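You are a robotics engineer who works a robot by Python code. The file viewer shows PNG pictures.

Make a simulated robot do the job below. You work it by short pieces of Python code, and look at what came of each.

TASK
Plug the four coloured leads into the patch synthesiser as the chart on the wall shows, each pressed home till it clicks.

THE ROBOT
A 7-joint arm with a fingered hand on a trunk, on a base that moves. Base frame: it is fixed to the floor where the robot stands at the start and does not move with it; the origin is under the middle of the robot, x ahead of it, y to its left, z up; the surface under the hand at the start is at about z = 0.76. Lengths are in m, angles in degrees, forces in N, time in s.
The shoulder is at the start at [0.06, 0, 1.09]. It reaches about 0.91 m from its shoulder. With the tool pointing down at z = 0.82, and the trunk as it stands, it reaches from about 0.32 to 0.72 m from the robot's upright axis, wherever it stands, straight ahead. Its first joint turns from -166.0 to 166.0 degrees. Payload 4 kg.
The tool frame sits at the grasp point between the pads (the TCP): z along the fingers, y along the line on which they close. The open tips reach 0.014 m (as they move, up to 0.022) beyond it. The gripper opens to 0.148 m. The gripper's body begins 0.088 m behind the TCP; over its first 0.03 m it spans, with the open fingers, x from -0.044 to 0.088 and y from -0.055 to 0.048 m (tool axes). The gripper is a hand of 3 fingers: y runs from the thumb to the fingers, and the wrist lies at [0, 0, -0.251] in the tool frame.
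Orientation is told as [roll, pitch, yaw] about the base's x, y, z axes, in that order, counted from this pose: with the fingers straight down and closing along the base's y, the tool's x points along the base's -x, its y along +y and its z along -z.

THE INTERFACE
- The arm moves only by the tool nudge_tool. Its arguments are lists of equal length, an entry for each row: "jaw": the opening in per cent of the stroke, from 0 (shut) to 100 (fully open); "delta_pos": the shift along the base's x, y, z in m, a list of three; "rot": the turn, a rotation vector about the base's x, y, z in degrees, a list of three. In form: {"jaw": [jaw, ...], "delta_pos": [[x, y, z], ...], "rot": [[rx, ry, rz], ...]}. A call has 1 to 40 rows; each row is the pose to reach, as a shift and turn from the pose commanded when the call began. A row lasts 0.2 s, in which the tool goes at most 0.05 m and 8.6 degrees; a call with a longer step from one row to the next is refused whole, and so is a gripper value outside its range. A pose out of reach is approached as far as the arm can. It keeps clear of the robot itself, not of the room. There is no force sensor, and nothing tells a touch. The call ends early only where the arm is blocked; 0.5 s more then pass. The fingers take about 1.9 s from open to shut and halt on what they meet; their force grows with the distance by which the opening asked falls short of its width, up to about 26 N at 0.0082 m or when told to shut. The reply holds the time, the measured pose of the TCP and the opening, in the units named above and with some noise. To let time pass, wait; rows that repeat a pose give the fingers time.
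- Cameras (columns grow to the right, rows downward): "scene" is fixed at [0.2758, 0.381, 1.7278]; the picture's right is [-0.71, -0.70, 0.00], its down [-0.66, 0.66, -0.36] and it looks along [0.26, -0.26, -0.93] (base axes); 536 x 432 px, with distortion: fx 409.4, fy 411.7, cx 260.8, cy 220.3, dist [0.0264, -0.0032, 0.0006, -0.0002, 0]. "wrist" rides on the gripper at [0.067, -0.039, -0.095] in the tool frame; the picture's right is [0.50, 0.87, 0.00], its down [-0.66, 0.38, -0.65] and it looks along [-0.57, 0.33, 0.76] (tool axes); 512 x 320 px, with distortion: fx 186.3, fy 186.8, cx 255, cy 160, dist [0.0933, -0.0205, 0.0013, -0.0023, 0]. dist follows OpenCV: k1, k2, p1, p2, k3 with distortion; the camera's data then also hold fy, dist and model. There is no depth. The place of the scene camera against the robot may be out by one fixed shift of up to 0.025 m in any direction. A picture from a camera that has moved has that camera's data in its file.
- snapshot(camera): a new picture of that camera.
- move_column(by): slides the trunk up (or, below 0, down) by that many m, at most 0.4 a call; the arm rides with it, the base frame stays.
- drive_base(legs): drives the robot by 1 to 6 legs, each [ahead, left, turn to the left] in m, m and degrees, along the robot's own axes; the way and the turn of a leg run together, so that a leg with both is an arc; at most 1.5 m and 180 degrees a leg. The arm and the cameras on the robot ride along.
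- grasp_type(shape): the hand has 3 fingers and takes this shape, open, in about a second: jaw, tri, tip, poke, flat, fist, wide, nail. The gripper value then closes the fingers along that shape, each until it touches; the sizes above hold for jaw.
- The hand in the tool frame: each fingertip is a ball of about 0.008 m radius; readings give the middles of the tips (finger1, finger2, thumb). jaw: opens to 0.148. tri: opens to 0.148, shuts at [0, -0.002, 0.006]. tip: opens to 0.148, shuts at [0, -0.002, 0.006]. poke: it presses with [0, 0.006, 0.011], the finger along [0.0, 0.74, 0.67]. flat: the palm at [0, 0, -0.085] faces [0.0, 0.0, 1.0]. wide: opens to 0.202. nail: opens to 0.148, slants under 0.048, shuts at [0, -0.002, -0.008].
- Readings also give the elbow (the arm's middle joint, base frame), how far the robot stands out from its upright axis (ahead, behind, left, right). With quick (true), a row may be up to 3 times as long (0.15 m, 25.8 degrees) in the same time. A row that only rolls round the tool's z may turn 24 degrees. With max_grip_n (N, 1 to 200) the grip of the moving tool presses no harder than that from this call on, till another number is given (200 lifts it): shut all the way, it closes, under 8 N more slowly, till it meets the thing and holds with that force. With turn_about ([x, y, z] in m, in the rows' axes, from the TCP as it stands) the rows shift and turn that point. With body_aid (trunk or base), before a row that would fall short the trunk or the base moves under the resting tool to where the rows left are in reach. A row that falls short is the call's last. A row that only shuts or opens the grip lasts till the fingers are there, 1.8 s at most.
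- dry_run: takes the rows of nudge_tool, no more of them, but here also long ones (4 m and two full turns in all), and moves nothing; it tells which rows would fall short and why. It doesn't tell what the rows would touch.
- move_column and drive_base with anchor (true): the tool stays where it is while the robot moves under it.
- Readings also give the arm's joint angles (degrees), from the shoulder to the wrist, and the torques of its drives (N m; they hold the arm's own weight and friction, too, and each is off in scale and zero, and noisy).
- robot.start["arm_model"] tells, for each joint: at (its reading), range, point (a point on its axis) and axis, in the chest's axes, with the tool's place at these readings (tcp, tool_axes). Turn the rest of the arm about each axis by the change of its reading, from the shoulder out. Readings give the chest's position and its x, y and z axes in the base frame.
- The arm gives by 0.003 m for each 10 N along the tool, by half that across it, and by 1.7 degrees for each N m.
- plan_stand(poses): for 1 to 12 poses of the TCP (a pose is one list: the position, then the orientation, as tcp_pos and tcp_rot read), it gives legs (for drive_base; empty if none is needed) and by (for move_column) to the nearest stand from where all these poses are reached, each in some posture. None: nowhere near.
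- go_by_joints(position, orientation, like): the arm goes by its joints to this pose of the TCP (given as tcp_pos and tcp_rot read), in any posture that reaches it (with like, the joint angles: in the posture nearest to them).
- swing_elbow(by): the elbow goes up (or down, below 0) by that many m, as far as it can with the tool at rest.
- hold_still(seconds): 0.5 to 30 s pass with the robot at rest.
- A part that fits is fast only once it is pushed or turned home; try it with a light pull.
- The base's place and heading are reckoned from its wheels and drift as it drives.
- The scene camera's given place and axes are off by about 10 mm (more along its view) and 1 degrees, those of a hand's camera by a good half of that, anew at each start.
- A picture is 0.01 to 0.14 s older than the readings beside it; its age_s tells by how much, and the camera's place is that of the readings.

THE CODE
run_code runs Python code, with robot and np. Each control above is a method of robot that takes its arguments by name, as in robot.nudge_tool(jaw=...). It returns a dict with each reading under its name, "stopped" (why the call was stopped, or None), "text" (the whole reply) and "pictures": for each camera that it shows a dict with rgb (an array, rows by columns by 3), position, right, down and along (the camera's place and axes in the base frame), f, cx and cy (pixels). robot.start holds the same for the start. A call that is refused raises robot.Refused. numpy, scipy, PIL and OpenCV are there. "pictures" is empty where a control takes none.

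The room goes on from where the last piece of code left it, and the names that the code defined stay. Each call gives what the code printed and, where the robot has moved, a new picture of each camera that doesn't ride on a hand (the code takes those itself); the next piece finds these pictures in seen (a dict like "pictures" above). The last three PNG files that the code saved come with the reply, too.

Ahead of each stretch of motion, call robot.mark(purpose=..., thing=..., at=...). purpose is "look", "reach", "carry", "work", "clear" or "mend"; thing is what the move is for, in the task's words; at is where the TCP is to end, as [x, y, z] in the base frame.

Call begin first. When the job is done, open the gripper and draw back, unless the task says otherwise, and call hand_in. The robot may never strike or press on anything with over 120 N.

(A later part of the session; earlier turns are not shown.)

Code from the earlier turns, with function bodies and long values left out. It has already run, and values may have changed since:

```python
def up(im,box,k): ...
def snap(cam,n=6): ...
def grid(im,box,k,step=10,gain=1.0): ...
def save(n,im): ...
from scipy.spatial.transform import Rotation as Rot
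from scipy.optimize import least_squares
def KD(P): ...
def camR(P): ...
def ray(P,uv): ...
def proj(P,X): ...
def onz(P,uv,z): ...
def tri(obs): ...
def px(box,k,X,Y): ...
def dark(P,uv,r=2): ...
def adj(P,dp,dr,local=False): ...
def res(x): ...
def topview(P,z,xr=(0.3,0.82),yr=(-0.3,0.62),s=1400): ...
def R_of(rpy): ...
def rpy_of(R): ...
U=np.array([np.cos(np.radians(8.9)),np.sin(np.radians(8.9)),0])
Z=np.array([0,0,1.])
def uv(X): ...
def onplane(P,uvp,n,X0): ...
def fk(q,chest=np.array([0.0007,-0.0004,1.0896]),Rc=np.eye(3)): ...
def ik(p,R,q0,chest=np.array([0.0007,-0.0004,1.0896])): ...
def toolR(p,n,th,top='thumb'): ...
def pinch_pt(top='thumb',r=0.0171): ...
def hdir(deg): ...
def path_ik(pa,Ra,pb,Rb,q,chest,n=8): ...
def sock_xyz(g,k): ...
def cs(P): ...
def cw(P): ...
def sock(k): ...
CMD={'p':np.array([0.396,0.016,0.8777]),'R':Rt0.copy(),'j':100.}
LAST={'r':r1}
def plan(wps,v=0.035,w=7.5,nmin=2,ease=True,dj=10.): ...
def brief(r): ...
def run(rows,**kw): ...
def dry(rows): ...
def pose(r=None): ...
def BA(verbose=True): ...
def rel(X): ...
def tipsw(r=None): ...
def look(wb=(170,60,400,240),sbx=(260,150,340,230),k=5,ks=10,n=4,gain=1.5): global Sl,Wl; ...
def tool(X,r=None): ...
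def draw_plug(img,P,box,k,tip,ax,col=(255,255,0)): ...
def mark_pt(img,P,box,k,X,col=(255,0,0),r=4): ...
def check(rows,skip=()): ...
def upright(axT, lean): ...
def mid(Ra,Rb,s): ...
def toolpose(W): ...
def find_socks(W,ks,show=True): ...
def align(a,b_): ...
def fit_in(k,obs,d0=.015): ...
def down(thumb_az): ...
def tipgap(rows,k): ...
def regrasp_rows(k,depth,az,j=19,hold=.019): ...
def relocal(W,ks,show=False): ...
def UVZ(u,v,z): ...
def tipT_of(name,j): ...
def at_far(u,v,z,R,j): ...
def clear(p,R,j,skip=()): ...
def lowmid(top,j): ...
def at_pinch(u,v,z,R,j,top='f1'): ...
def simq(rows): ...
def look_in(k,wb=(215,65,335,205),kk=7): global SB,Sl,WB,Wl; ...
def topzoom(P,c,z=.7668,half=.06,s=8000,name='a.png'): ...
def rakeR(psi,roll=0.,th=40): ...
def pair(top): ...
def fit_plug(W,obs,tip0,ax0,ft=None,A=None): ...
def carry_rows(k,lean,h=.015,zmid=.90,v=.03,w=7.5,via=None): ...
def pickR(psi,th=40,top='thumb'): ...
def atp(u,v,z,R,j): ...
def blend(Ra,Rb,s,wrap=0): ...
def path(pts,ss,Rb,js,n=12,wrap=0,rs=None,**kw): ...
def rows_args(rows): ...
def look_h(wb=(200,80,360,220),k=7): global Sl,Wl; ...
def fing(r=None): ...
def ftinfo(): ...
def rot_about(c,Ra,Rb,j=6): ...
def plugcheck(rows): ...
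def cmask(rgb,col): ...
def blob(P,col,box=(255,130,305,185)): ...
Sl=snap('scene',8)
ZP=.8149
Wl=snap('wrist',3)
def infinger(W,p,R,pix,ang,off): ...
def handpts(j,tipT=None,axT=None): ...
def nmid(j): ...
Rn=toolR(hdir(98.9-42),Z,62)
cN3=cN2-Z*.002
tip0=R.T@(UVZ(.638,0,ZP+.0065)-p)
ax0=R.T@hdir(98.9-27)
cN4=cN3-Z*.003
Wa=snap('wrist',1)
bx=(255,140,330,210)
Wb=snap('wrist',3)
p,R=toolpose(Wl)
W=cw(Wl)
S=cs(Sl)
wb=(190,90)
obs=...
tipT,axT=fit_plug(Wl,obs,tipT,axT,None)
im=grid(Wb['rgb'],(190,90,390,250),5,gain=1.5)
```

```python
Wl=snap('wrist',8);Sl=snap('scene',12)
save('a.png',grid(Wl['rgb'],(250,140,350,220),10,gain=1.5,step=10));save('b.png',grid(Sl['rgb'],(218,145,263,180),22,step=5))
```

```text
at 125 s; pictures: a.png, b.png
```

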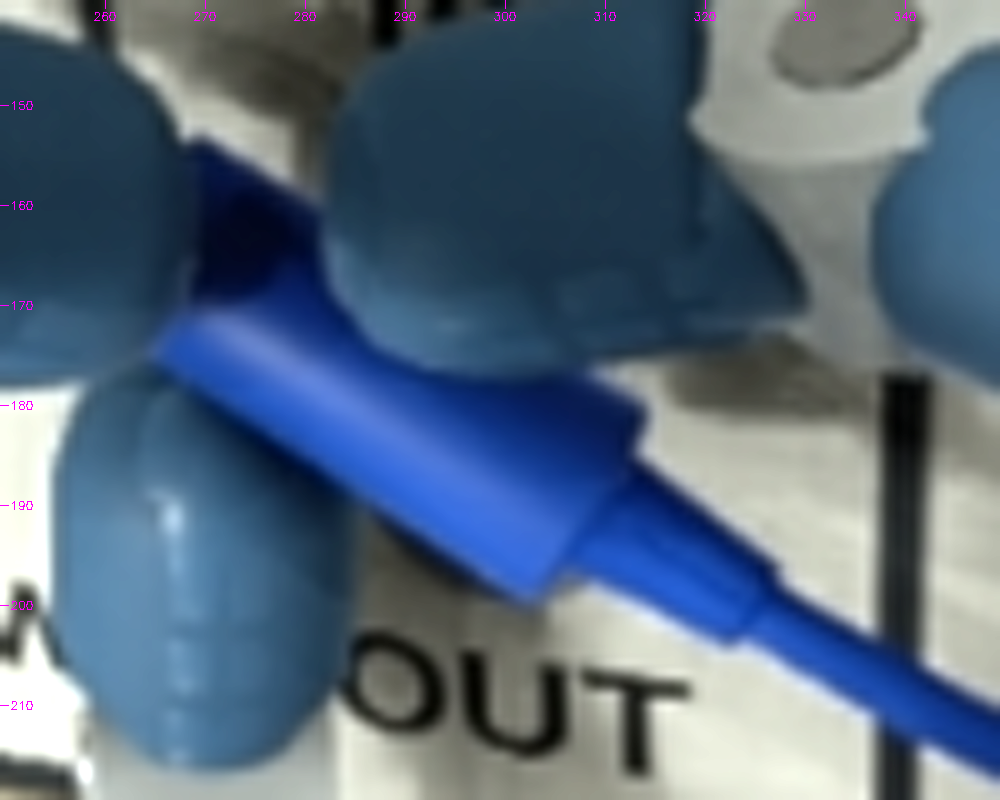

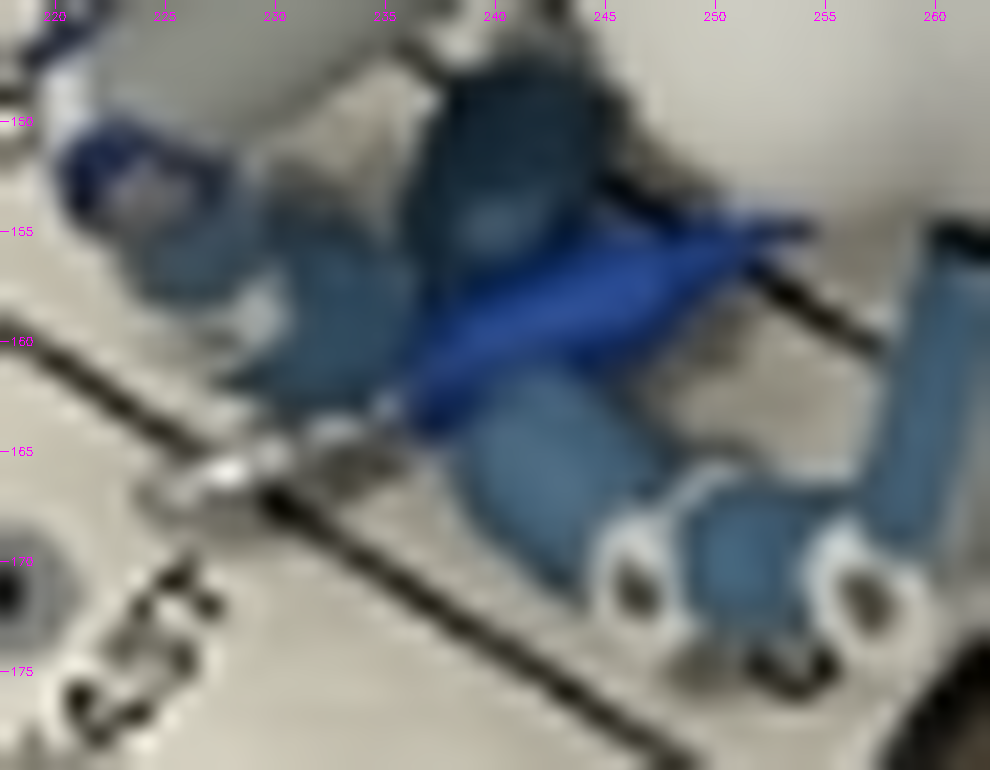

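```python
def fit2(Wp,obs,edges,tip0,ax0,rad=.0065,extra=[]):
    p,R=toolpose(Wp);Wc_=cw(Wp)
    rays=[(R.T@(Wc_['position']-p),R.T@ray(Wc_,np.array(e,float))[0]) for e in edges]
    def unpack(x):
        a=ax0+x[3:6];return x[:3],a/np.linalg.norm(a)
    def f(x):
        t,a=unpack(x);r=[[x[3:6]@ax0*100],x[3:6]/.3,(x[:3]-tip0)/.015]
        for P,u_,s,sg in obs: r.append((proj(P,p+R@(t-a*s))[0]-u_)/sg)
        for P,(pp,RR),u_,s,sg in extra: r.append((proj(P,pp+RR@(t-a*s))[0]-u_)/sg)
        for o_,d_ in rays:
            n=np.cross(d_,a);n/=np.linalg.norm(n);r.append([(abs((o_-t)@n)-rad)/.0002])
        return np.concatenate(r)
    o=least_squares(f,np.r_[tip0,0,0,0],x_scale=.001);t,a=unpack(o.x)
    sd=np.sqrt(np.diag(np.linalg.inv(o.jac.T@o.jac)))[:3]*1000
    print('tip',t,'ax',a,'res',o.fun[7:].round(1),'sd',sd.round(1));return t,a
W=cw(Wl);S=cs(Sl);wb=(250,140);sb=(218,145)
obs=[(W,px(wb,10,588,505),.062,.7),(W,px(wb,10,757,607),.0725,.8),(S,px(sb,22,195,492),.003,.5),(S,px(sb,22,665,283),.062,.7),(S,px(sb,22,420,400),.03,.5)]
edges=[px(wb,10,*e) for e in [(215,143),(300,200),(600,378),(640,403),(152,352),(350,482),(520,598)]]
tipT,axT=fit2(Wl,obs,edges,tipT,axT);ftinfo()
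p,R=toolpose(Wl);im=grid(Wl['rgb'],(250,140,350,220),10,gain=1.5,step=10);draw_plug(im,W,wb,10,p+R@tipT,R@axT);save('a.png',im)
JG=8
def tilted(axT,lean,tilt):
    return Rot.from_rotvec(np.cross(hdir(lean),Z)*np.radians(tilt)).as_matrix()@upright(axT,lean)
for lean in (130,150,170,190):
    for tilt in (0,10):
        Ri=tilted(axT,lean,tilt);ti=sock('EOUT')-Ri@tipT;print(lean,tilt,end=' ');check([(ti,Ri,JG)])
    print(simq(plan([(ti,Ri,0)])))
```

```text
tip [-0.0112 -0.0281  0.0184] ax [-0.2353 -0.7966  0.5569] res [-0.2 -0.2 -0.4  0.4 -0.   0.4  0.7 -1.9 -0.4 -1.3  1.1 -0.3  0.9  0.8  0.7  0.5  1.3] sd [0.7 0.8 0.9]
  tips along [47.6 41.3 30.2] across [ -2.7  -2.3 -13.8] dist [12.5 12.9 14.7]
130 0 rows 1 {'table': (57, 0, 15), 'back': (106, 0, 3), 'right': (109, 0, 7), 'box': (3, 0, 15), 'FIN': (41, 0, 2)}
130 10 rows 1 {'table': (67, 0, 13), 'back': (97, 0, 3), 'right': (101, 0, 7), 'box': (12, 0, 13), 'FIN': (45, 0, 2)}
[-19.  29. -12. 104. -62.  38. 124.]
150 0 rows 1 {'table': (57, 0, 15), 'back': (119, 0, 3), 'right': (93, 0, 9), 'box': (3, 0, 15), 'FIN': (41, 0, 1)}
150 10 rows 1 {'table': (67, 0, 13), 'back': (106, 0, 3), 'right': (85, 0, 9), 'box': (12, 0, 13), 'FIN': (40, 0, 1)}
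[-17.  24. -14. 114. -81.  20. 126.]
170 0 rows 1 {'table': (57, 0, 15), 'back': (127, 0, 1), 'right': (75, 0, 9), 'box': (7, 0, 14), 'FIN': (44, 0, 1)}
170 10 rows 1 {'table': (67, 0, 13), 'back': (116, 0, 1), 'right': (71, 0, 9), 'box': (12, 0, 13), 'FIN': (37, 0, 1)}
[-15.  21. -21. 119. -17.  -5.  43.]
190 0 rows 1 {'table': (57, 0, 15), 'back': (136, 0, 1), 'right': (62, 0, 9), 'box': (7, 0, 13), 'FIN': (51, 0, 1)}
190 10 rows 1 {'table': (67, 0, 13), 'back': (125, 0, 1), 'right': (63, 0, 9), 'box': (12, 0, 13), 'FIN': (41, 0, 1)}
[ 48.  27.  43. 118.   5.  -1. -14.]
at 125 s; pictures: a.png
```

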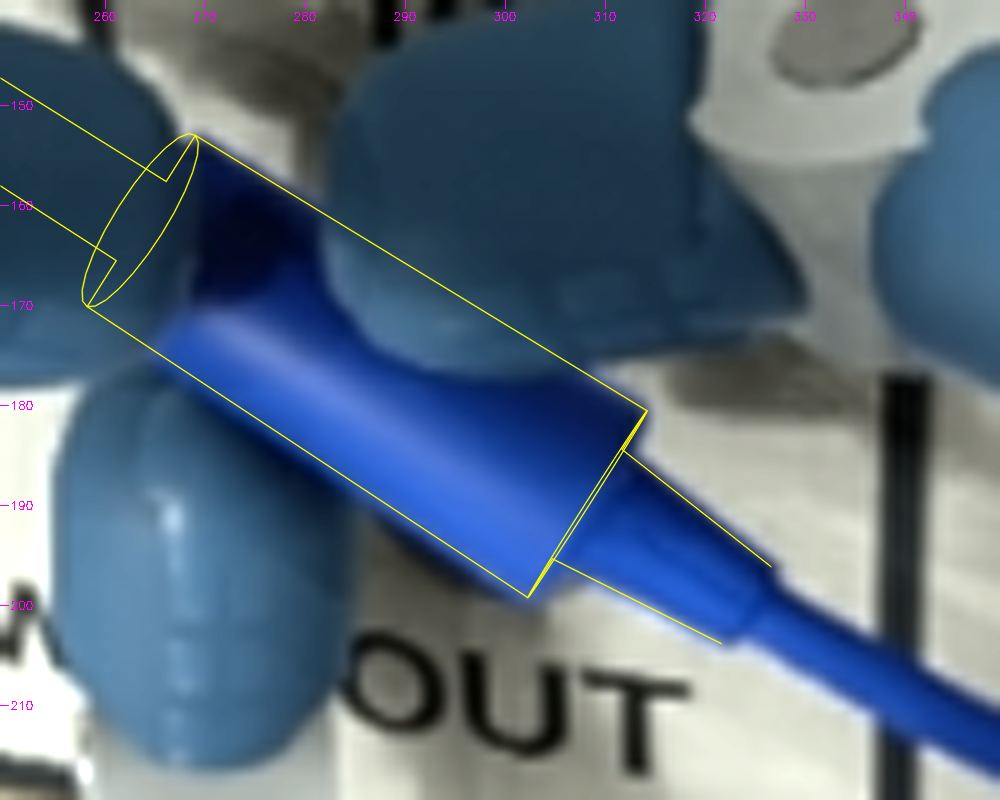

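```python
Ri=tilted(axT,138,8);ti=sock('EOUT')+Z*.015-Ri@tipT
p0_=CMD['p'].copy()
def withj(rows,j): return [(p,R,j) for p,R,_ in rows]
rows=path([p0_+Z*.028-U*.012,p0_*.5+ti*.5+Z*.045-U*.022,ti+Z*.012-U*.004,ti],[.18,.5,.85,1],Ri,[0,0,0,0],rs=[.04,.42,.92,1],v=.025,w=6.5)
check(withj(rows,JG));plugcheck(rows);print(simq(rows))
print([round(clear(p,R,JG)['FIN'][0]*1000) for p,R,j in rows])
dry(rows)
```

```text
rows 17 {'table': (77, 0, 6), 'back': (59, 0, 21), 'right': (95, 14, 9), 'box': (22, 0, 6), 'FIN': (12, 0, 3)}
plug clearance [21, 38, 44, 49, 53, 56, 57, 55, 51, 47, 42, 37, 33, 29, 23, 16, 12]
[-15.  25.  -8. 110. -73.  34. 127.]
[12, 26, 32, 38, 45, 53, 57, 59, 61, 60, 59, 57, 56, 56, 56, 54, 49]
every row is in reach
fingertips at the last pose, as now bent (base frame): [[0.629, -0.05, 0.877], [0.61, -0.066, 0.871], [0.615, -0.045, 0.861]]
at 125 s; pictures: scene
```

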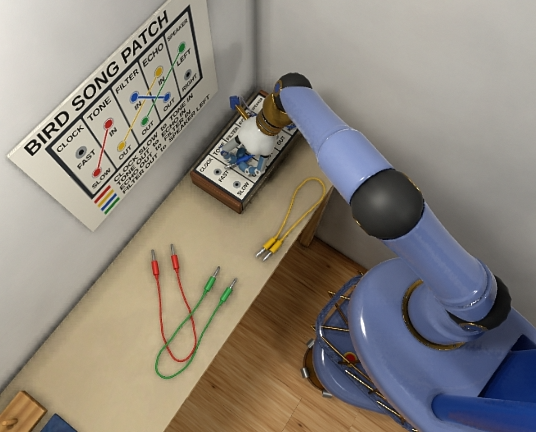

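```python
robot.mark(purpose='carry',thing='second plug of the blue lead, to ECHO OUT',at=[float(x) for x in ti])
r=run(rows);fing();look_in('EOUT',wb=(215,90,345,220),kk=6);print(blob(Wl,'blue',bx))
save('c.png',grid(Sl['rgb'],(220,90,320,190),9,step=10))
```

```text
t 128.8 stop None tcp [ 0.6245 -0.0581  0.8642] err mm [ 0.4 -0.4 -0.3] rot err [-0.1 -0.3 -0. ] w 0.0127
  tips [[0.0136, 0.0054, -0.009], [-0.0129, 0.0054, -0.0078], [0.0008, -0.0129, -0.0091]] 
  q [-59.7, 46.6, -70.1, 109.8, 23.5, 16.1, 49.4] tq [0.31, -12.69, -6.35, -4.63, -0.18, -0.76, -0.07] elbow [0.2169, 0.2027, 1.1617] chest [-0.0004, -0.0004, 0.9402]
t 128.8 w 0.0127 r [14.6 14.  12.9] z [-9.  -7.8 -9.1] y [5.4 5.4]
axis [-0.1001  0.0945 -0.9905] tip-sock mm [-0.3  0.7 14.3] pic-cmd [-0.4  0.6 -0.7]
(847, np.float64(299.1), np.float64(186.8))
at 129 s; pictures: scene, a.png, b.png, c.png
```

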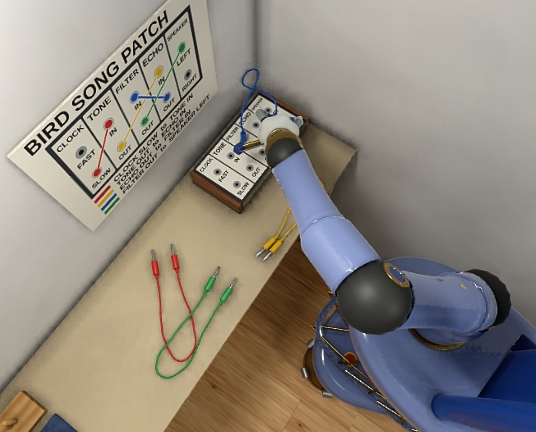

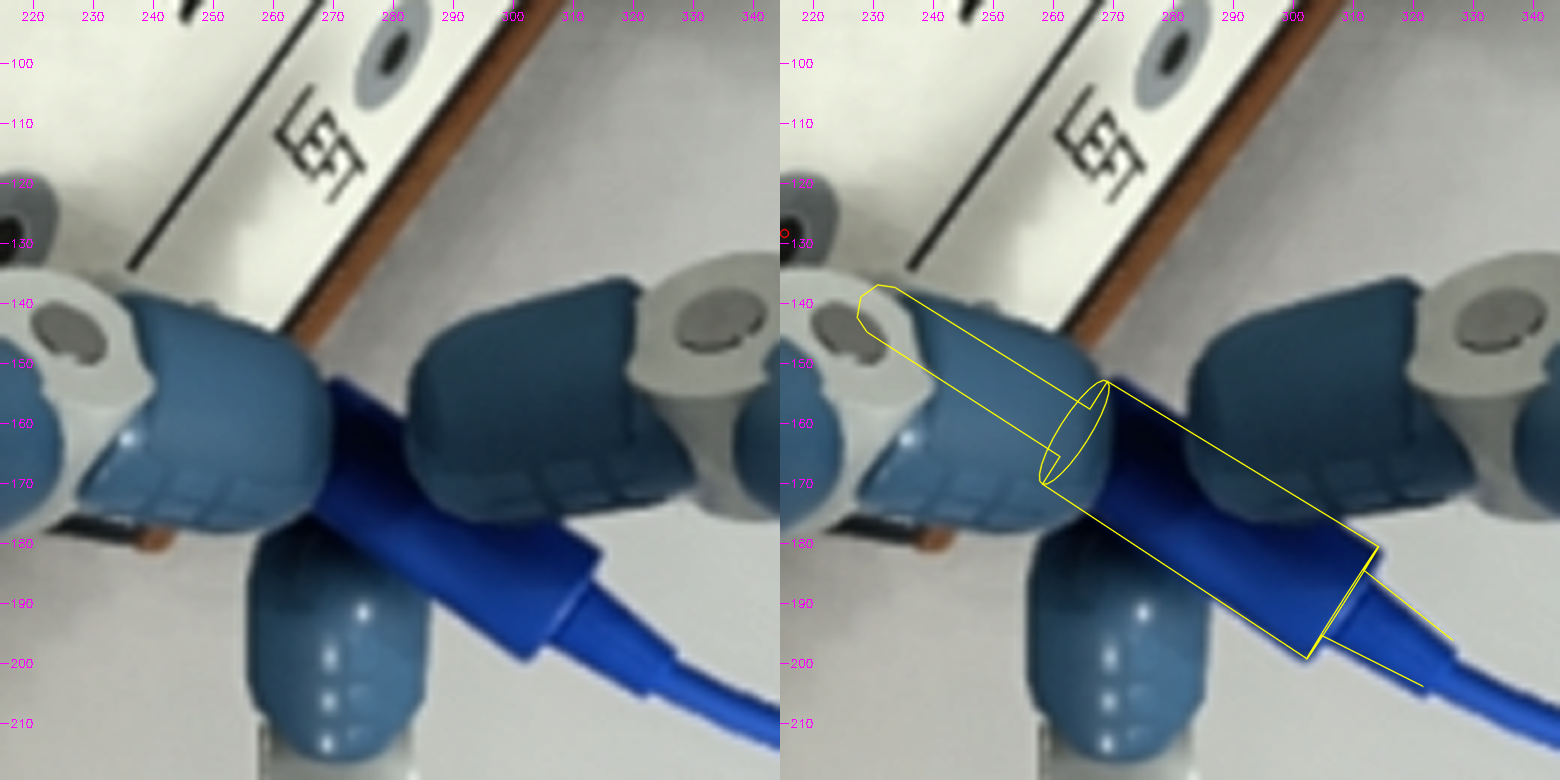

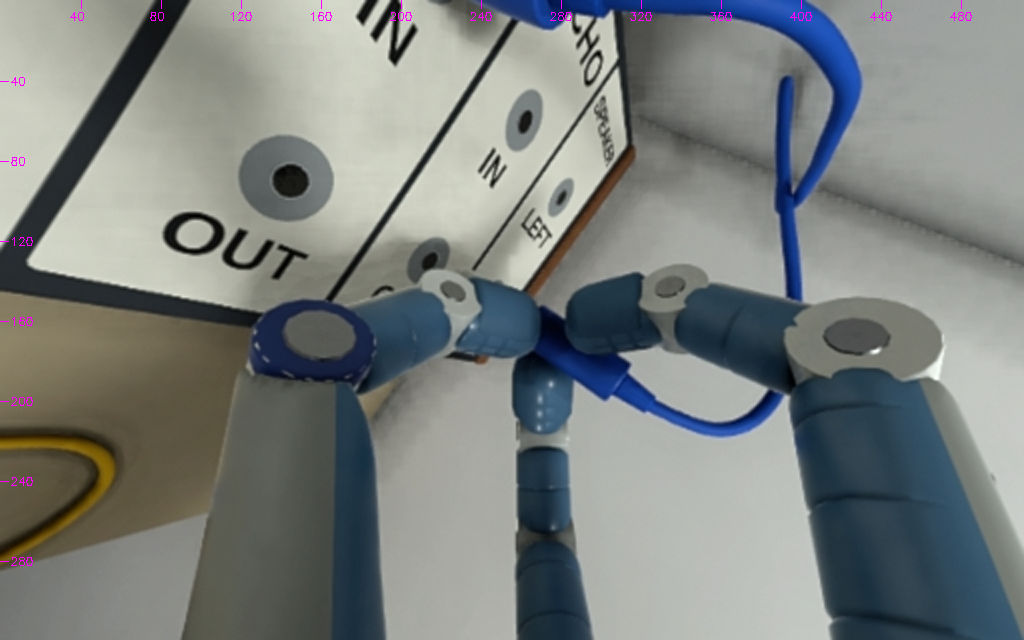

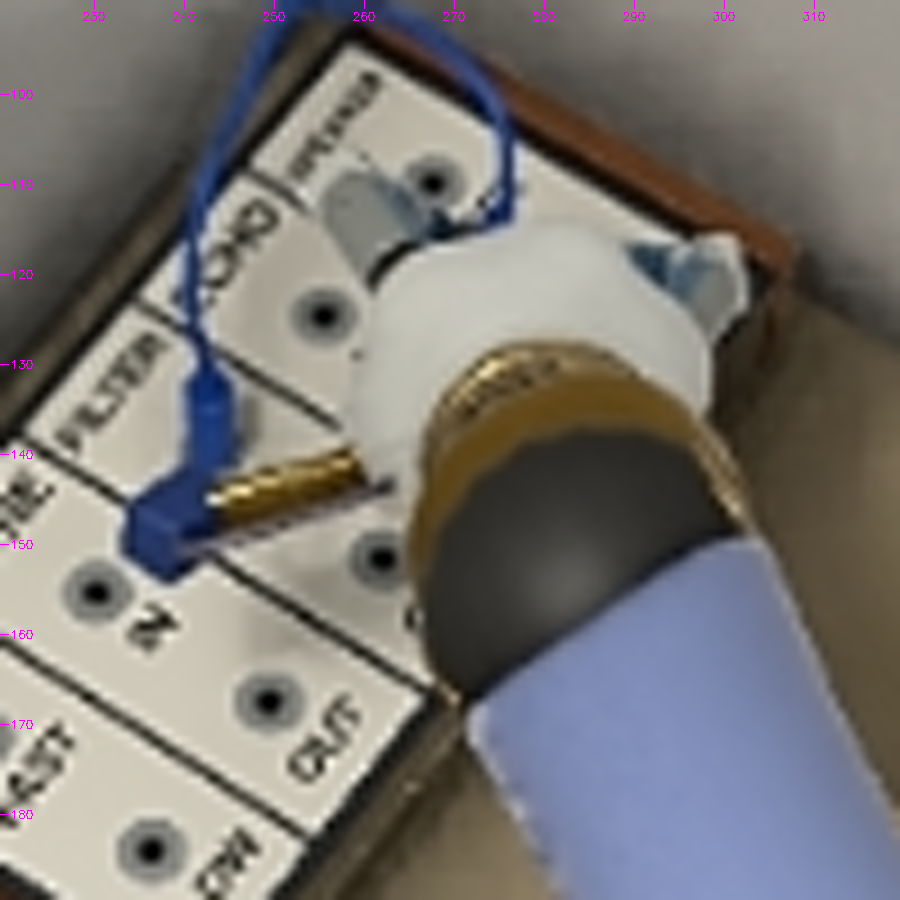

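```python
Wl=snap('wrist',8)
save('a.png',grid(Wl['rgb'],(250,140,350,220),10,gain=1.8,step=10));save('b.png',grid(Wl['rgb'],(110,40,310,170),5,gain=1.2,step=10))
```

```text
at 129 s; pictures: a.png, b.png
```

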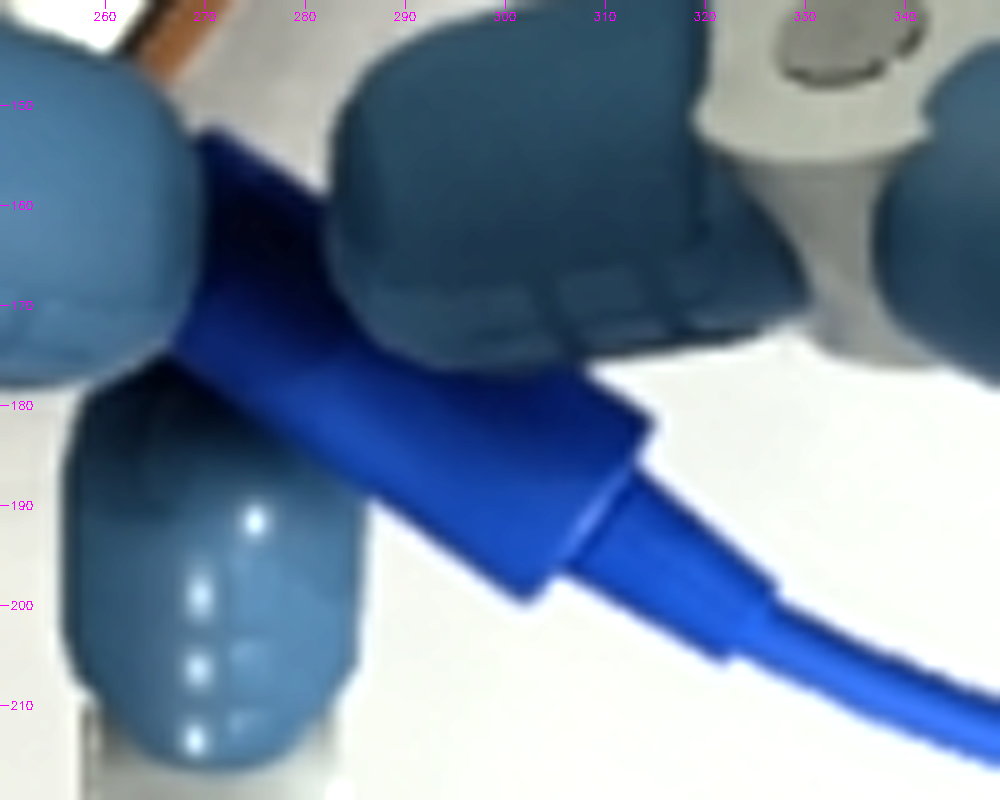

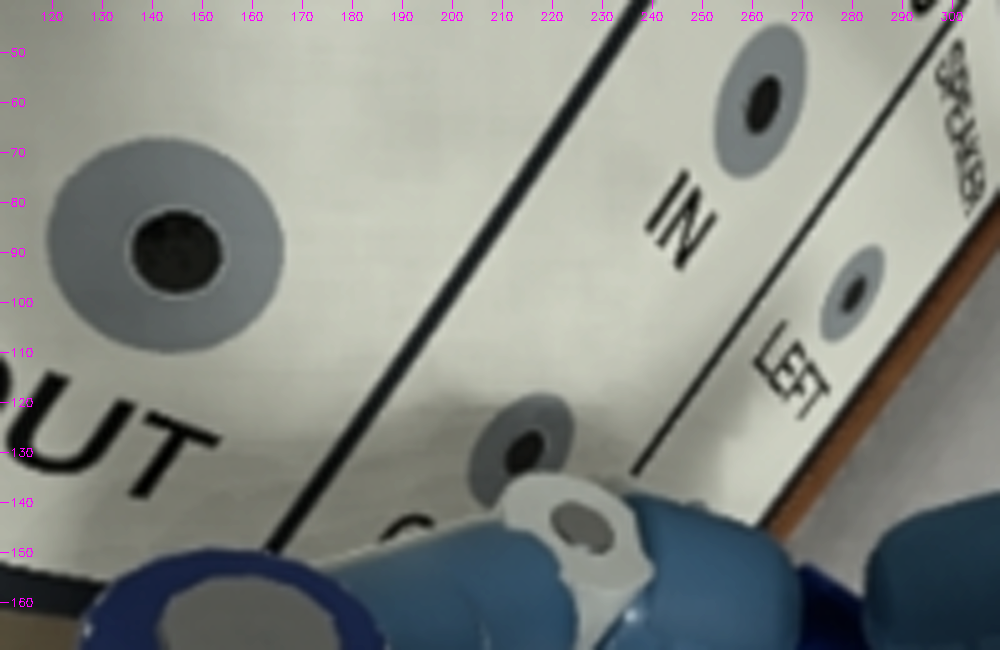

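```python
def fit3(Wp,obs,edges,tip0,ax0,ft=None,dth=.0147,dpair=0.,corners=[],sa=.05,rad=.0065):
    p,R=toolpose(Wp);Wc_=cw(Wp);o_=R.T@(Wc_['position']-p)
    rays=[R.T@ray(Wc_,np.array(e,float))[0] for e in edges]
    def unpack(x):
        a=ax0+x[3:6];return x[:3],a/np.linalg.norm(a)
    def f(x):
        t,a=unpack(x);r=[[x[3:6]@ax0*100],x[3:6]/sa,((t-a*.044)-(tip0-ax0*.044))/.0015]
        for P,u_,s,sg in obs: r.append((proj(P,p+R@(t-a*s))[0]-u_)/sg)
        for d_ in rays:
            n=np.cross(d_,a);n/=np.linalg.norm(n);r.append([(abs((o_-t)@n)-rad)/.0002])
        for u_,s in corners:
            e1=np.cross(a,o_-t);e1/=np.linalg.norm(e1);q=proj(Wc_,np.array([p+R@(t-a*s+sg*e1*rad) for sg in (1,-1)]))-u_
            r.append(q[np.argmin(np.linalg.norm(q,axis=1))]/.8)
        if ft is not None:
            d=np.linalg.norm(np.cross(ft-t,a),axis=1);r.append([(d[0]-d[1]-dpair)/.0008]+([(d[2]-dth)/.0007] if dth else []))
        return np.concatenate(r)
    o=least_squares(f,np.r_[tip0,0,0,0],x_scale=.001);t,a=unpack(o.x)
    sd=np.sqrt(np.diag(np.linalg.inv(o.jac.T@o.jac)))[:3]*1000
    print('tip',t,'ax',a,'res',o.fun[7:].round(1),'sd',sd.round(1),'moved mm',((t-tip0)*1000).round(1));return t,a
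W=cw(Wl);wb=(250,140);ft=np.array(LAST['r']['fingertips'])
obs=[(W,px(wb,10,590,512),.062,.7),(W,px(wb,10,752,620),.0725,.8)]
edges=[px(wb,10,*e) for e in [(222,132),(325,195),(590,378),(650,415),(178,358),(375,502),(518,598)]]
t_old,a_old=tipT,axT
tipT,axT=fit3(Wl,obs,edges,tipT,axT,ft,dpair=-.0004,corners=[(px(wb,10,212,125),.03)]);ftinfo()
Wr,sh=relocal(Wl,['FOUT','EIN','EOUT','LEFT'],True)
p,R=toolpose(Wl)
Xt=p+R@tipT;Xc=Wr['position']+np.c_[Wr['right'],Wr['down'],Wr['along']]@(np.c_[W['right'],W['down'],W['along']].T@(Xt-W['position']))
print('tip-sock raw',(Xt-sock('EOUT'))*1000,'relocal',(Xc-sock('EOUT'))*1000,'axis',R@axT)
```

```text
tip [-0.0094 -0.0274  0.0195] ax [-0.2185 -0.769   0.6008] res [-0.3 -0.2  0.3  0.8  0.1  1.5 -0.4  0.3  1.1  1.4 -0.4 -0.5 -0.2  0.9 -0.9] sd [0.8 0.9 1. ] moved mm [1.9 0.6 1.2]
  tips along [47.4 40.9 30.6] across [ -2.3  -1.3 -13.6] dist [13.1 12.8 14.1]
FOUT off mm -1.4 -0.5 dia 7.2
EIN off mm -1.4 -0.4 dia 7.0
EOUT off mm -1.4 -0.4 dia 7.0
LEFT off mm -1.3 -0.3 dia 6.8
cam shift mm [ 1.2  0.6 -0. ] [-0.01 -0.02 -0.01] res 0.06
tip-sock raw [ 1.9566  0.809  14.3769] relocal [ 3.2148  1.4486 14.3756] axis [-0.0548  0.0649 -0.9964]
at 129 s; pictures: c.png
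```

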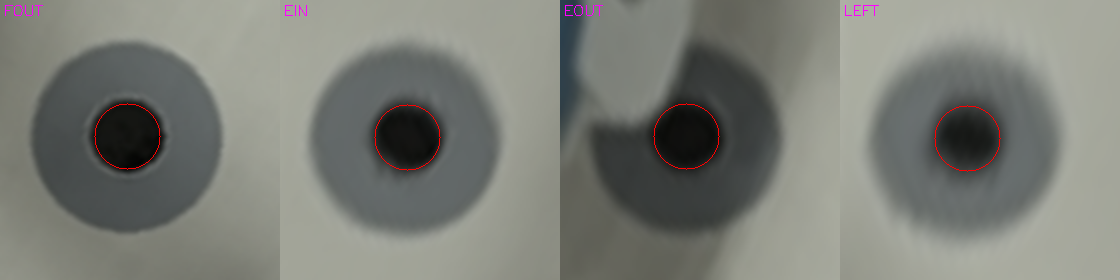

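```python
def tipoff(k,ks):
    W=cw(Wl);Wr,sh=relocal(Wl,ks,False);p,R=toolpose(Wl);Xt=p+R@tipT
    Xc=Wr['position']+np.c_[Wr['right'],Wr['down'],Wr['along']]@(np.c_[W['right'],W['down'],W['along']].T@(Xt-W['position']))
    print('tip-sock mm',((Xc-sock(k))*1000).round(1),'axis',R@axT);return Xc-sock(k)
off=Xc-sock('EOUT');pA=CMD['p']-off;Rc_=CMD['R']
rows=[(pA+Z*.007,Rc_,0),(pA+Z*.002,Rc_,0),(pA-Z*.001,Rc_,0),(pA-Z*.004,Rc_,0),(pA-Z*.007,Rc_,0)]
check(withj(rows,JG))
robot.mark(purpose='carry',thing='second plug of the blue lead, into ECHO OUT',at=[float(x) for x in rows[-1][0]])
r=run(rows);fing();look_in('EOUT',wb=(200,100,345,220),kk=6);print(blob(Wl,'blue',bx))
off=tipoff('EOUT',['FOUT','EIN','LEFT'])
```

```text
rows 5 {'table': (59, 4, 13), 'back': (105, 0, 3), 'right': (96, 0, 9), 'box': (5, 4, 13), 'FIN': (41, 4, 2)}
t 130.3 stop None tcp [ 0.6192 -0.0583  0.8429] err mm [-1.7  0.9 -0.3] rot err [ 0.2 -0.1 -0.1] w 0.0128
  tips [[0.0136, 0.0054, -0.009], [-0.0129, 0.0054, -0.0078], [0.0008, -0.0129, -0.0091]] 
  q [-58.4, 47.6, -67.6, 111.5, 24.5, 13.1, 49.6] tq [0.12, -11.93, -6.2, -4.55, -0.06, -0.7, -0.01] elbow [0.2256, 0.1995, 1.1554] chest [-0.0003, -0.0005, 0.9401]
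t 130.3 w 0.0128 r [14.6 14.  12.9] z [-9.  -7.8 -9.1] y [5.4 5.4]
axis [-0.0552  0.0676 -0.9962] tip-sock mm [-0.5 -1.8 -6.9] pic-cmd [ 0.3 -0.6 -0.6]
(891, np.float64(297.8), np.float64(185.9))
FOUT off mm -0.3 -2.0 dia 7.2
EIN off mm 0.2 -2.2 dia 7.1
LEFT off mm 0.2 -2.3 dia 7.3
cam shift mm [-0.   1.6 -0.5] [-0.02 -0.03 -0.05] res 0.12
tip-sock mm [-0.6 -0.2 -7.4] axis [-0.0552  0.0676 -0.9962]
at 130 s; pictures: scene, a.png, b.png
```

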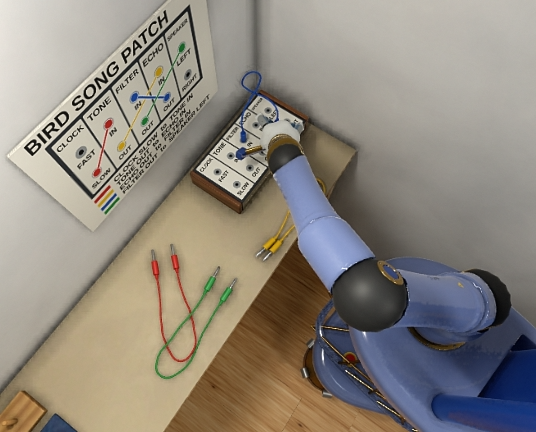

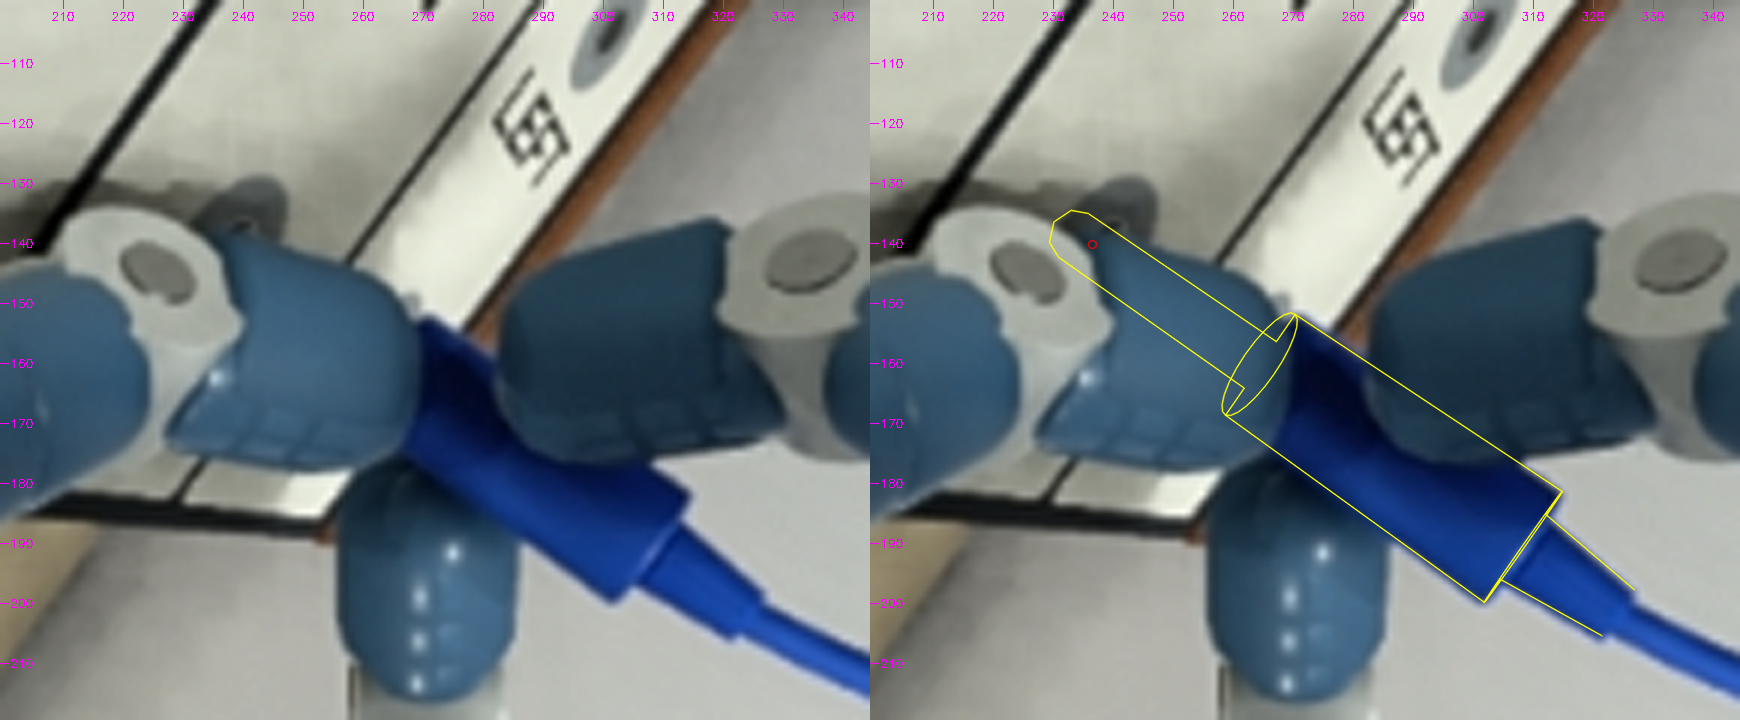

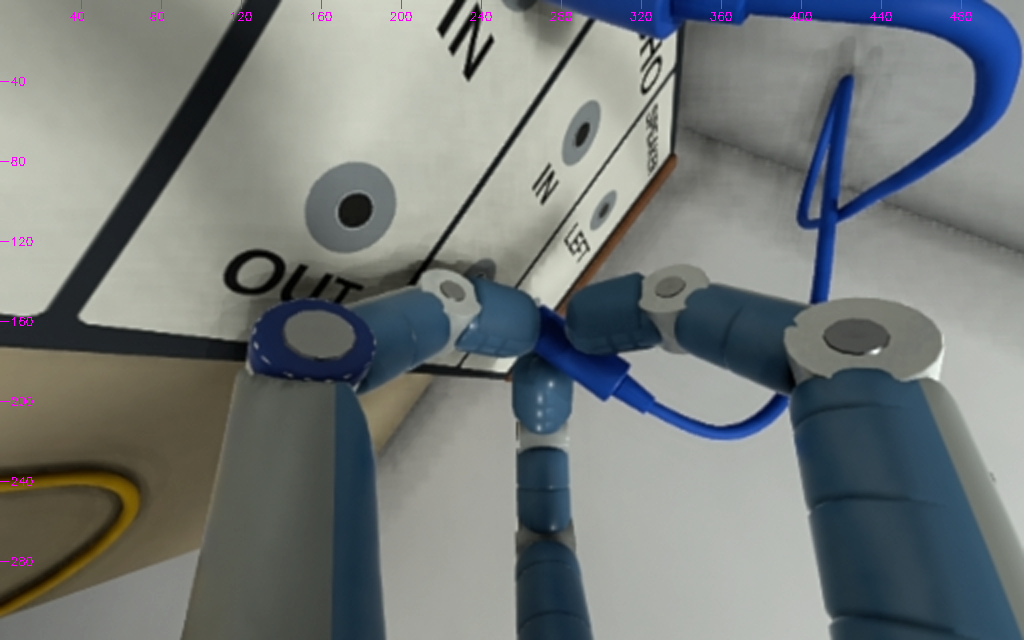

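```python
def pivot_rows(k,off,depth=.011,sp=.038,cend=(0,0,-.002),w=7.,Rd=None):
    R0_=CMD['R'];cT=tipT-axT*sp;sk=CMD['p']+R0_@tipT-off
    if Rd is None: Rd=align(R0_[:,2],-Z)@R0_
    a=CMD['p']+R0_@cT;e=sk+Z*(sp-depth);n=int(np.ceil(np.degrees(Rot.from_matrix(Rd@R0_.T).magnitude())/w))+1
    wt=np.ones(n);wt[0]=wt[-1]=.5;rows=[]
    for s in np.cumsum(wt)/wt.sum():
        R=mid(R0_,Rd,s);q=min(1,s*2);rows.append((a+(e-a)*q-R@(cT+(np.array(cend)-cT)*s),R,0))
    return rows,sk
rows,sk=pivot_rows('EOUT',off)
check(withj(rows,JG));print(simq(rows),np.degrees(np.arctan2(*(-rows[-1][1][:,1])[1::-1])))
robot.mark(purpose='work',thing='second plug of the blue lead, pressed into ECHO OUT',at=[float(x) for x in rows[-1][0]-Z*.019])
r=run(rows);fing();look(wb=(170,90,370,250),sbx=(220,70,320,170),k=5,ks=9)
```

```text
rows 8 {'table': (61, 0, 13), 'back': (78, 7, 3), 'right': (69, 7, 9), 'box': (7, 0, 13), 'FIN': (41, 0, 2)}
[ 0. 41. -9. 71.  7. 69. 49.] 121.54272233047688
t 132.3 stop None tcp [ 0.6164 -0.0561  0.8403] err mm [-0.8  0.6 -0.7] rot err [ 0.1  0.2 -0. ] w 0.0126
  tips [[0.0134, 0.0047, -0.0093], [-0.0131, 0.005, -0.0086], [0.0, -0.0121, -0.0102]] 
  q [-18.6, 47.1, -44.6, 70.9, 32.4, 74.5, 33.5] tq [1.31, -15.98, -4.5, -4.89, -0.26, 0.0, -0.09] elbow [0.3177, 0.0614, 1.1502] chest [-0.0004, -0.0003, 0.9403]
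t 132.3 w 0.0126 r [14.2 14.  12.1] z [ -9.3  -8.6 -10.2] y [4.7 5. ]
at 133 s; pictures: scene, a.png, b.png
```

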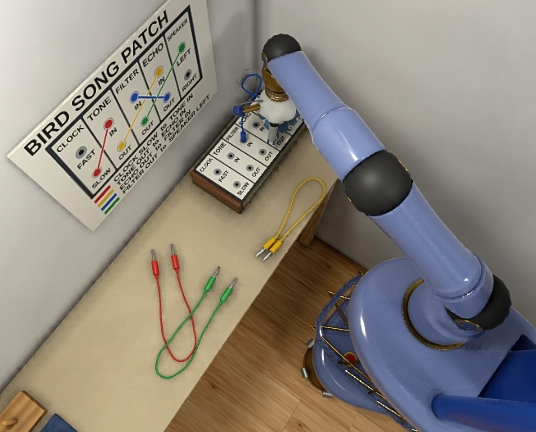

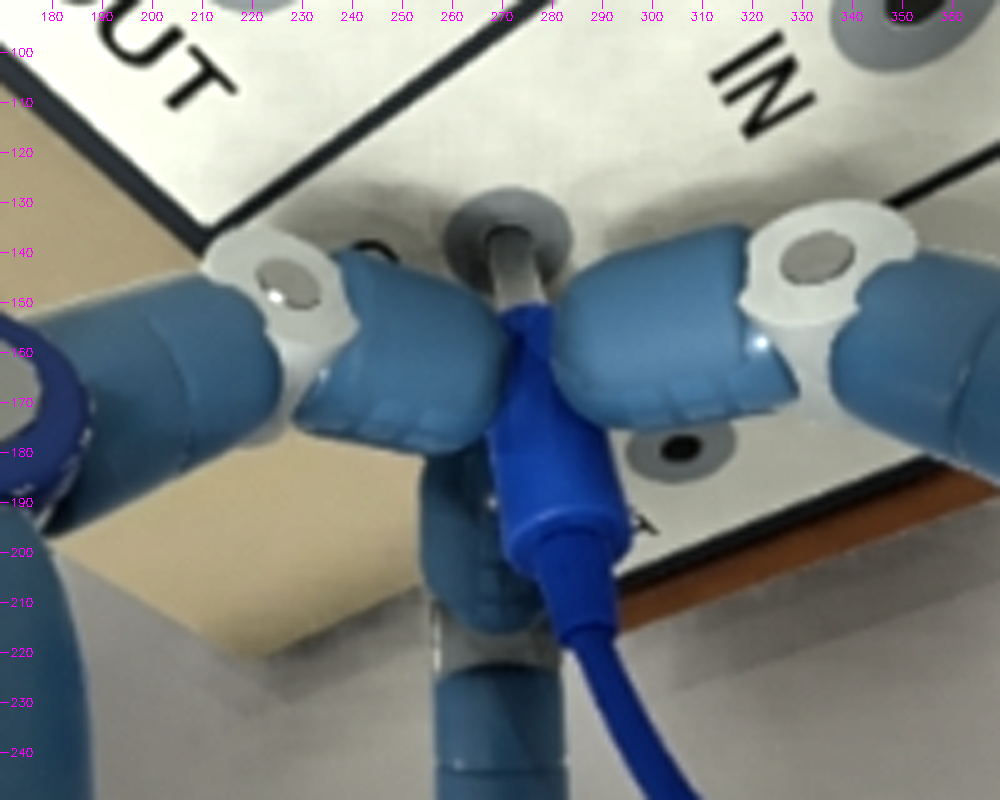

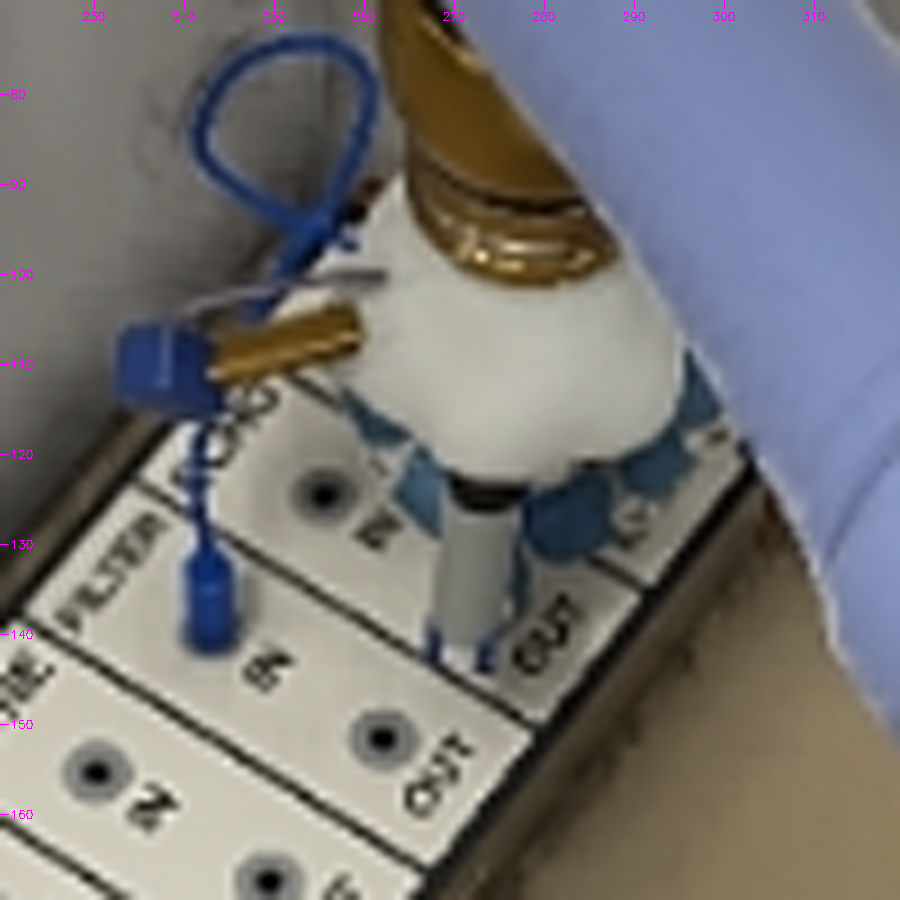

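```python
Wr,sh=relocal(Wl,['FOUT','EIN','RIGHT'],False);wb=(170,90)
tW,aW=fit_in('EOUT',[(Wr,px(wb,5,566,546),.062,.7),(Wr,px(wb,5,587,634),.0725,.8)],d0=.011)
p,R=toolpose(Wl);p=p+sh;ftw=p+np.array(LAST['r']['fingertips'])@R.T
print('tips rel sock',((ftw-sock('EOUT'))*1000).round(1),'dist',(np.linalg.norm(np.cross(ftw-tW,aW),axis=1)*1000).round(1),'s',((tW-ftw)@aW*1000).round(1))
print('tcp rel sock',((p-sock('EOUT'))*1000).round(1),'tool x,y',R[:,0],R[:,1])
im=grid(Wl['rgb'],(220,110,340,240),7,gain=1.5);draw_plug(im,Wr,(220,110),7,tW,aW);save('a.png',im)
```

```text
FOUT off mm -0.3 -1.1 dia 7.2
EIN off mm 0.3 -1.5 dia 7.2
RIGHT off mm -0.2 -1.7 dia 7.0
cam shift mm [-0.2  0.9 -0.9] [-0.01  0.   -0.02] res 0.15
lean deg [-2.8  1.3] depth mm 8.1 off [-0.0721 -0.0552] res [ 0.3 -0.6 -0.3  0.5 -0.1 -0.1 -0.5  0.2]
tips rel sock [[ 13.5   3.   34.4]
 [ -9.  -11.1  33.7]
 [ -6.8  10.3  35.4]] dist [12.4 14.7 13.9] s [43.1 41.5 42.9]
tcp rel sock [-0.4  0.1 25.1] tool x,y [0.8525 0.5227 0.0025] [ 0.5227 -0.8525 -0.0049]
at 133 s; pictures: a.png
```

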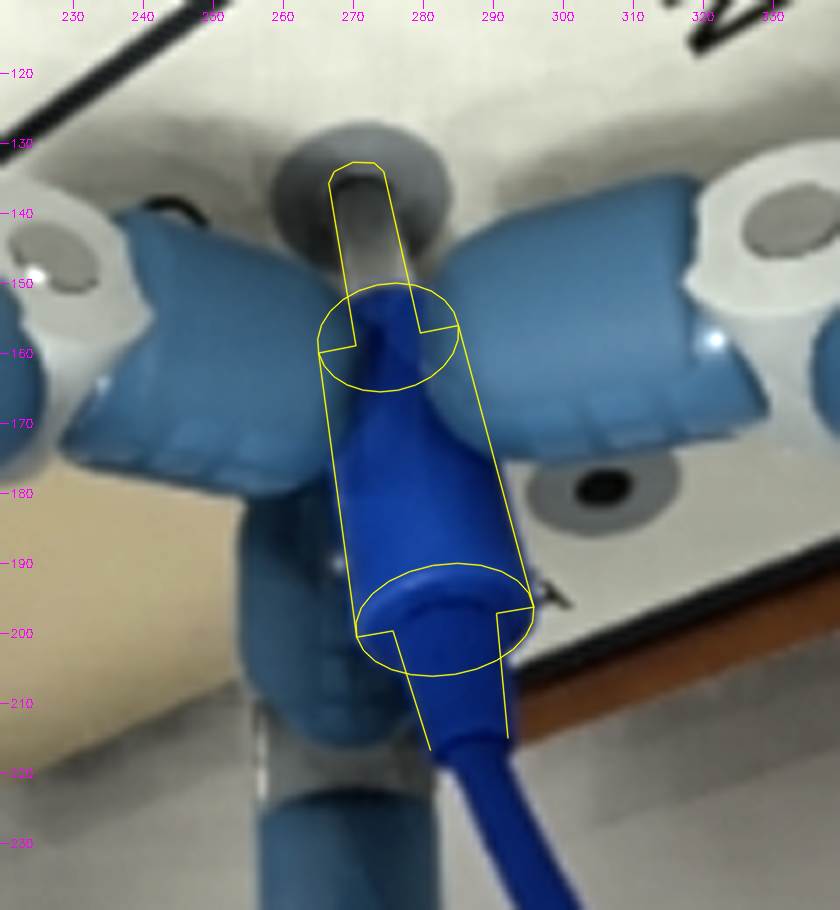

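```python
Rd=CMD['R'];pU=CMD['p']+np.array([.0006,-.0005,.009])
r=run([(CMD['p'],Rd,13),(pU-Z*.004,Rd,13),(pU,Rd,13),(pU,Rd,0)],max_grip_n=20);fing()
Wa=snap('wrist',1);save('c.png',grid(Wa['rgb'],(220,110,340,240),7,gain=1.5))
ft=np.array(r['fingertips']);print(np.linalg.norm(ft[0]-ft[1]))
if np.linalg.norm(ft[0]-ft[1])>.019:
    zs=[.004,.009,.014,.019,.023,.026,.029,.031]
    r=run([(pU-Z*d,Rd,0) for d in zs]);fing();print([(t-sock('EOUT')).round(4) for t in tipsw()])
look(wb=(220,110,340,240),sbx=(220,70,320,170),k=7,ks=9)
```

```text
t 135.0 stop None tcp [ 0.6172 -0.0577  0.8491] err mm [-0.6 -0.5 -0.9] rot err [ 0.1  0.2 -0.1] w 0.0109
  tips [[0.0108, 0.0063, -0.0093], [-0.0103, 0.0056, -0.0096], [-0.0001, -0.0119, -0.0093]] 
  q [-18.3, 46.8, -44.7, 69.8, 32.1, 75.7, 33.8] tq [0.4, -16.89, -4.35, -5.76, -0.05, -0.01, -0.06] elbow [0.3183, 0.058, 1.1532] chest [-0.0002, -0.0005, 0.9402]
t 135.0 w 0.0109 r [12.5 11.7 11.9] z [-9.3 -9.6 -9.3] y [6.3 5.6]
0.02111373960244845
t 137.0 stop None tcp [ 0.6163 -0.056   0.8264] err mm [-1.5  1.2  7.4] rot err [ 0.2 -0.3 -0. ] w 0.0108
  tips [[0.0115, 0.0054, -0.0094], [-0.0098, 0.0059, -0.0099], [-0.0001, -0.0119, -0.0093]] 
  q [-18.4, 47.8, -43.7, 72.3, 32.8, 72.1, 33.1] tq [1.5, -9.28, -2.52, -0.89, -0.45, -0.72, -0.07] elbow [0.3233, 0.058, 1.1462] chest [-0.001, 0.0012, 0.9399]
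t 137.0 w 0.0108 r [12.7 11.4 11.9] z [-9.4 -9.9 -9.3] y [5.4 5.9]
[array([0.0114, 0.0009, 0.021 ]), array([-0.0065, -0.0106,  0.0214]), array([-0.0075,  0.0096,  0.0208])]
at 137 s; pictures: scene, c.png, a.png, b.png
```

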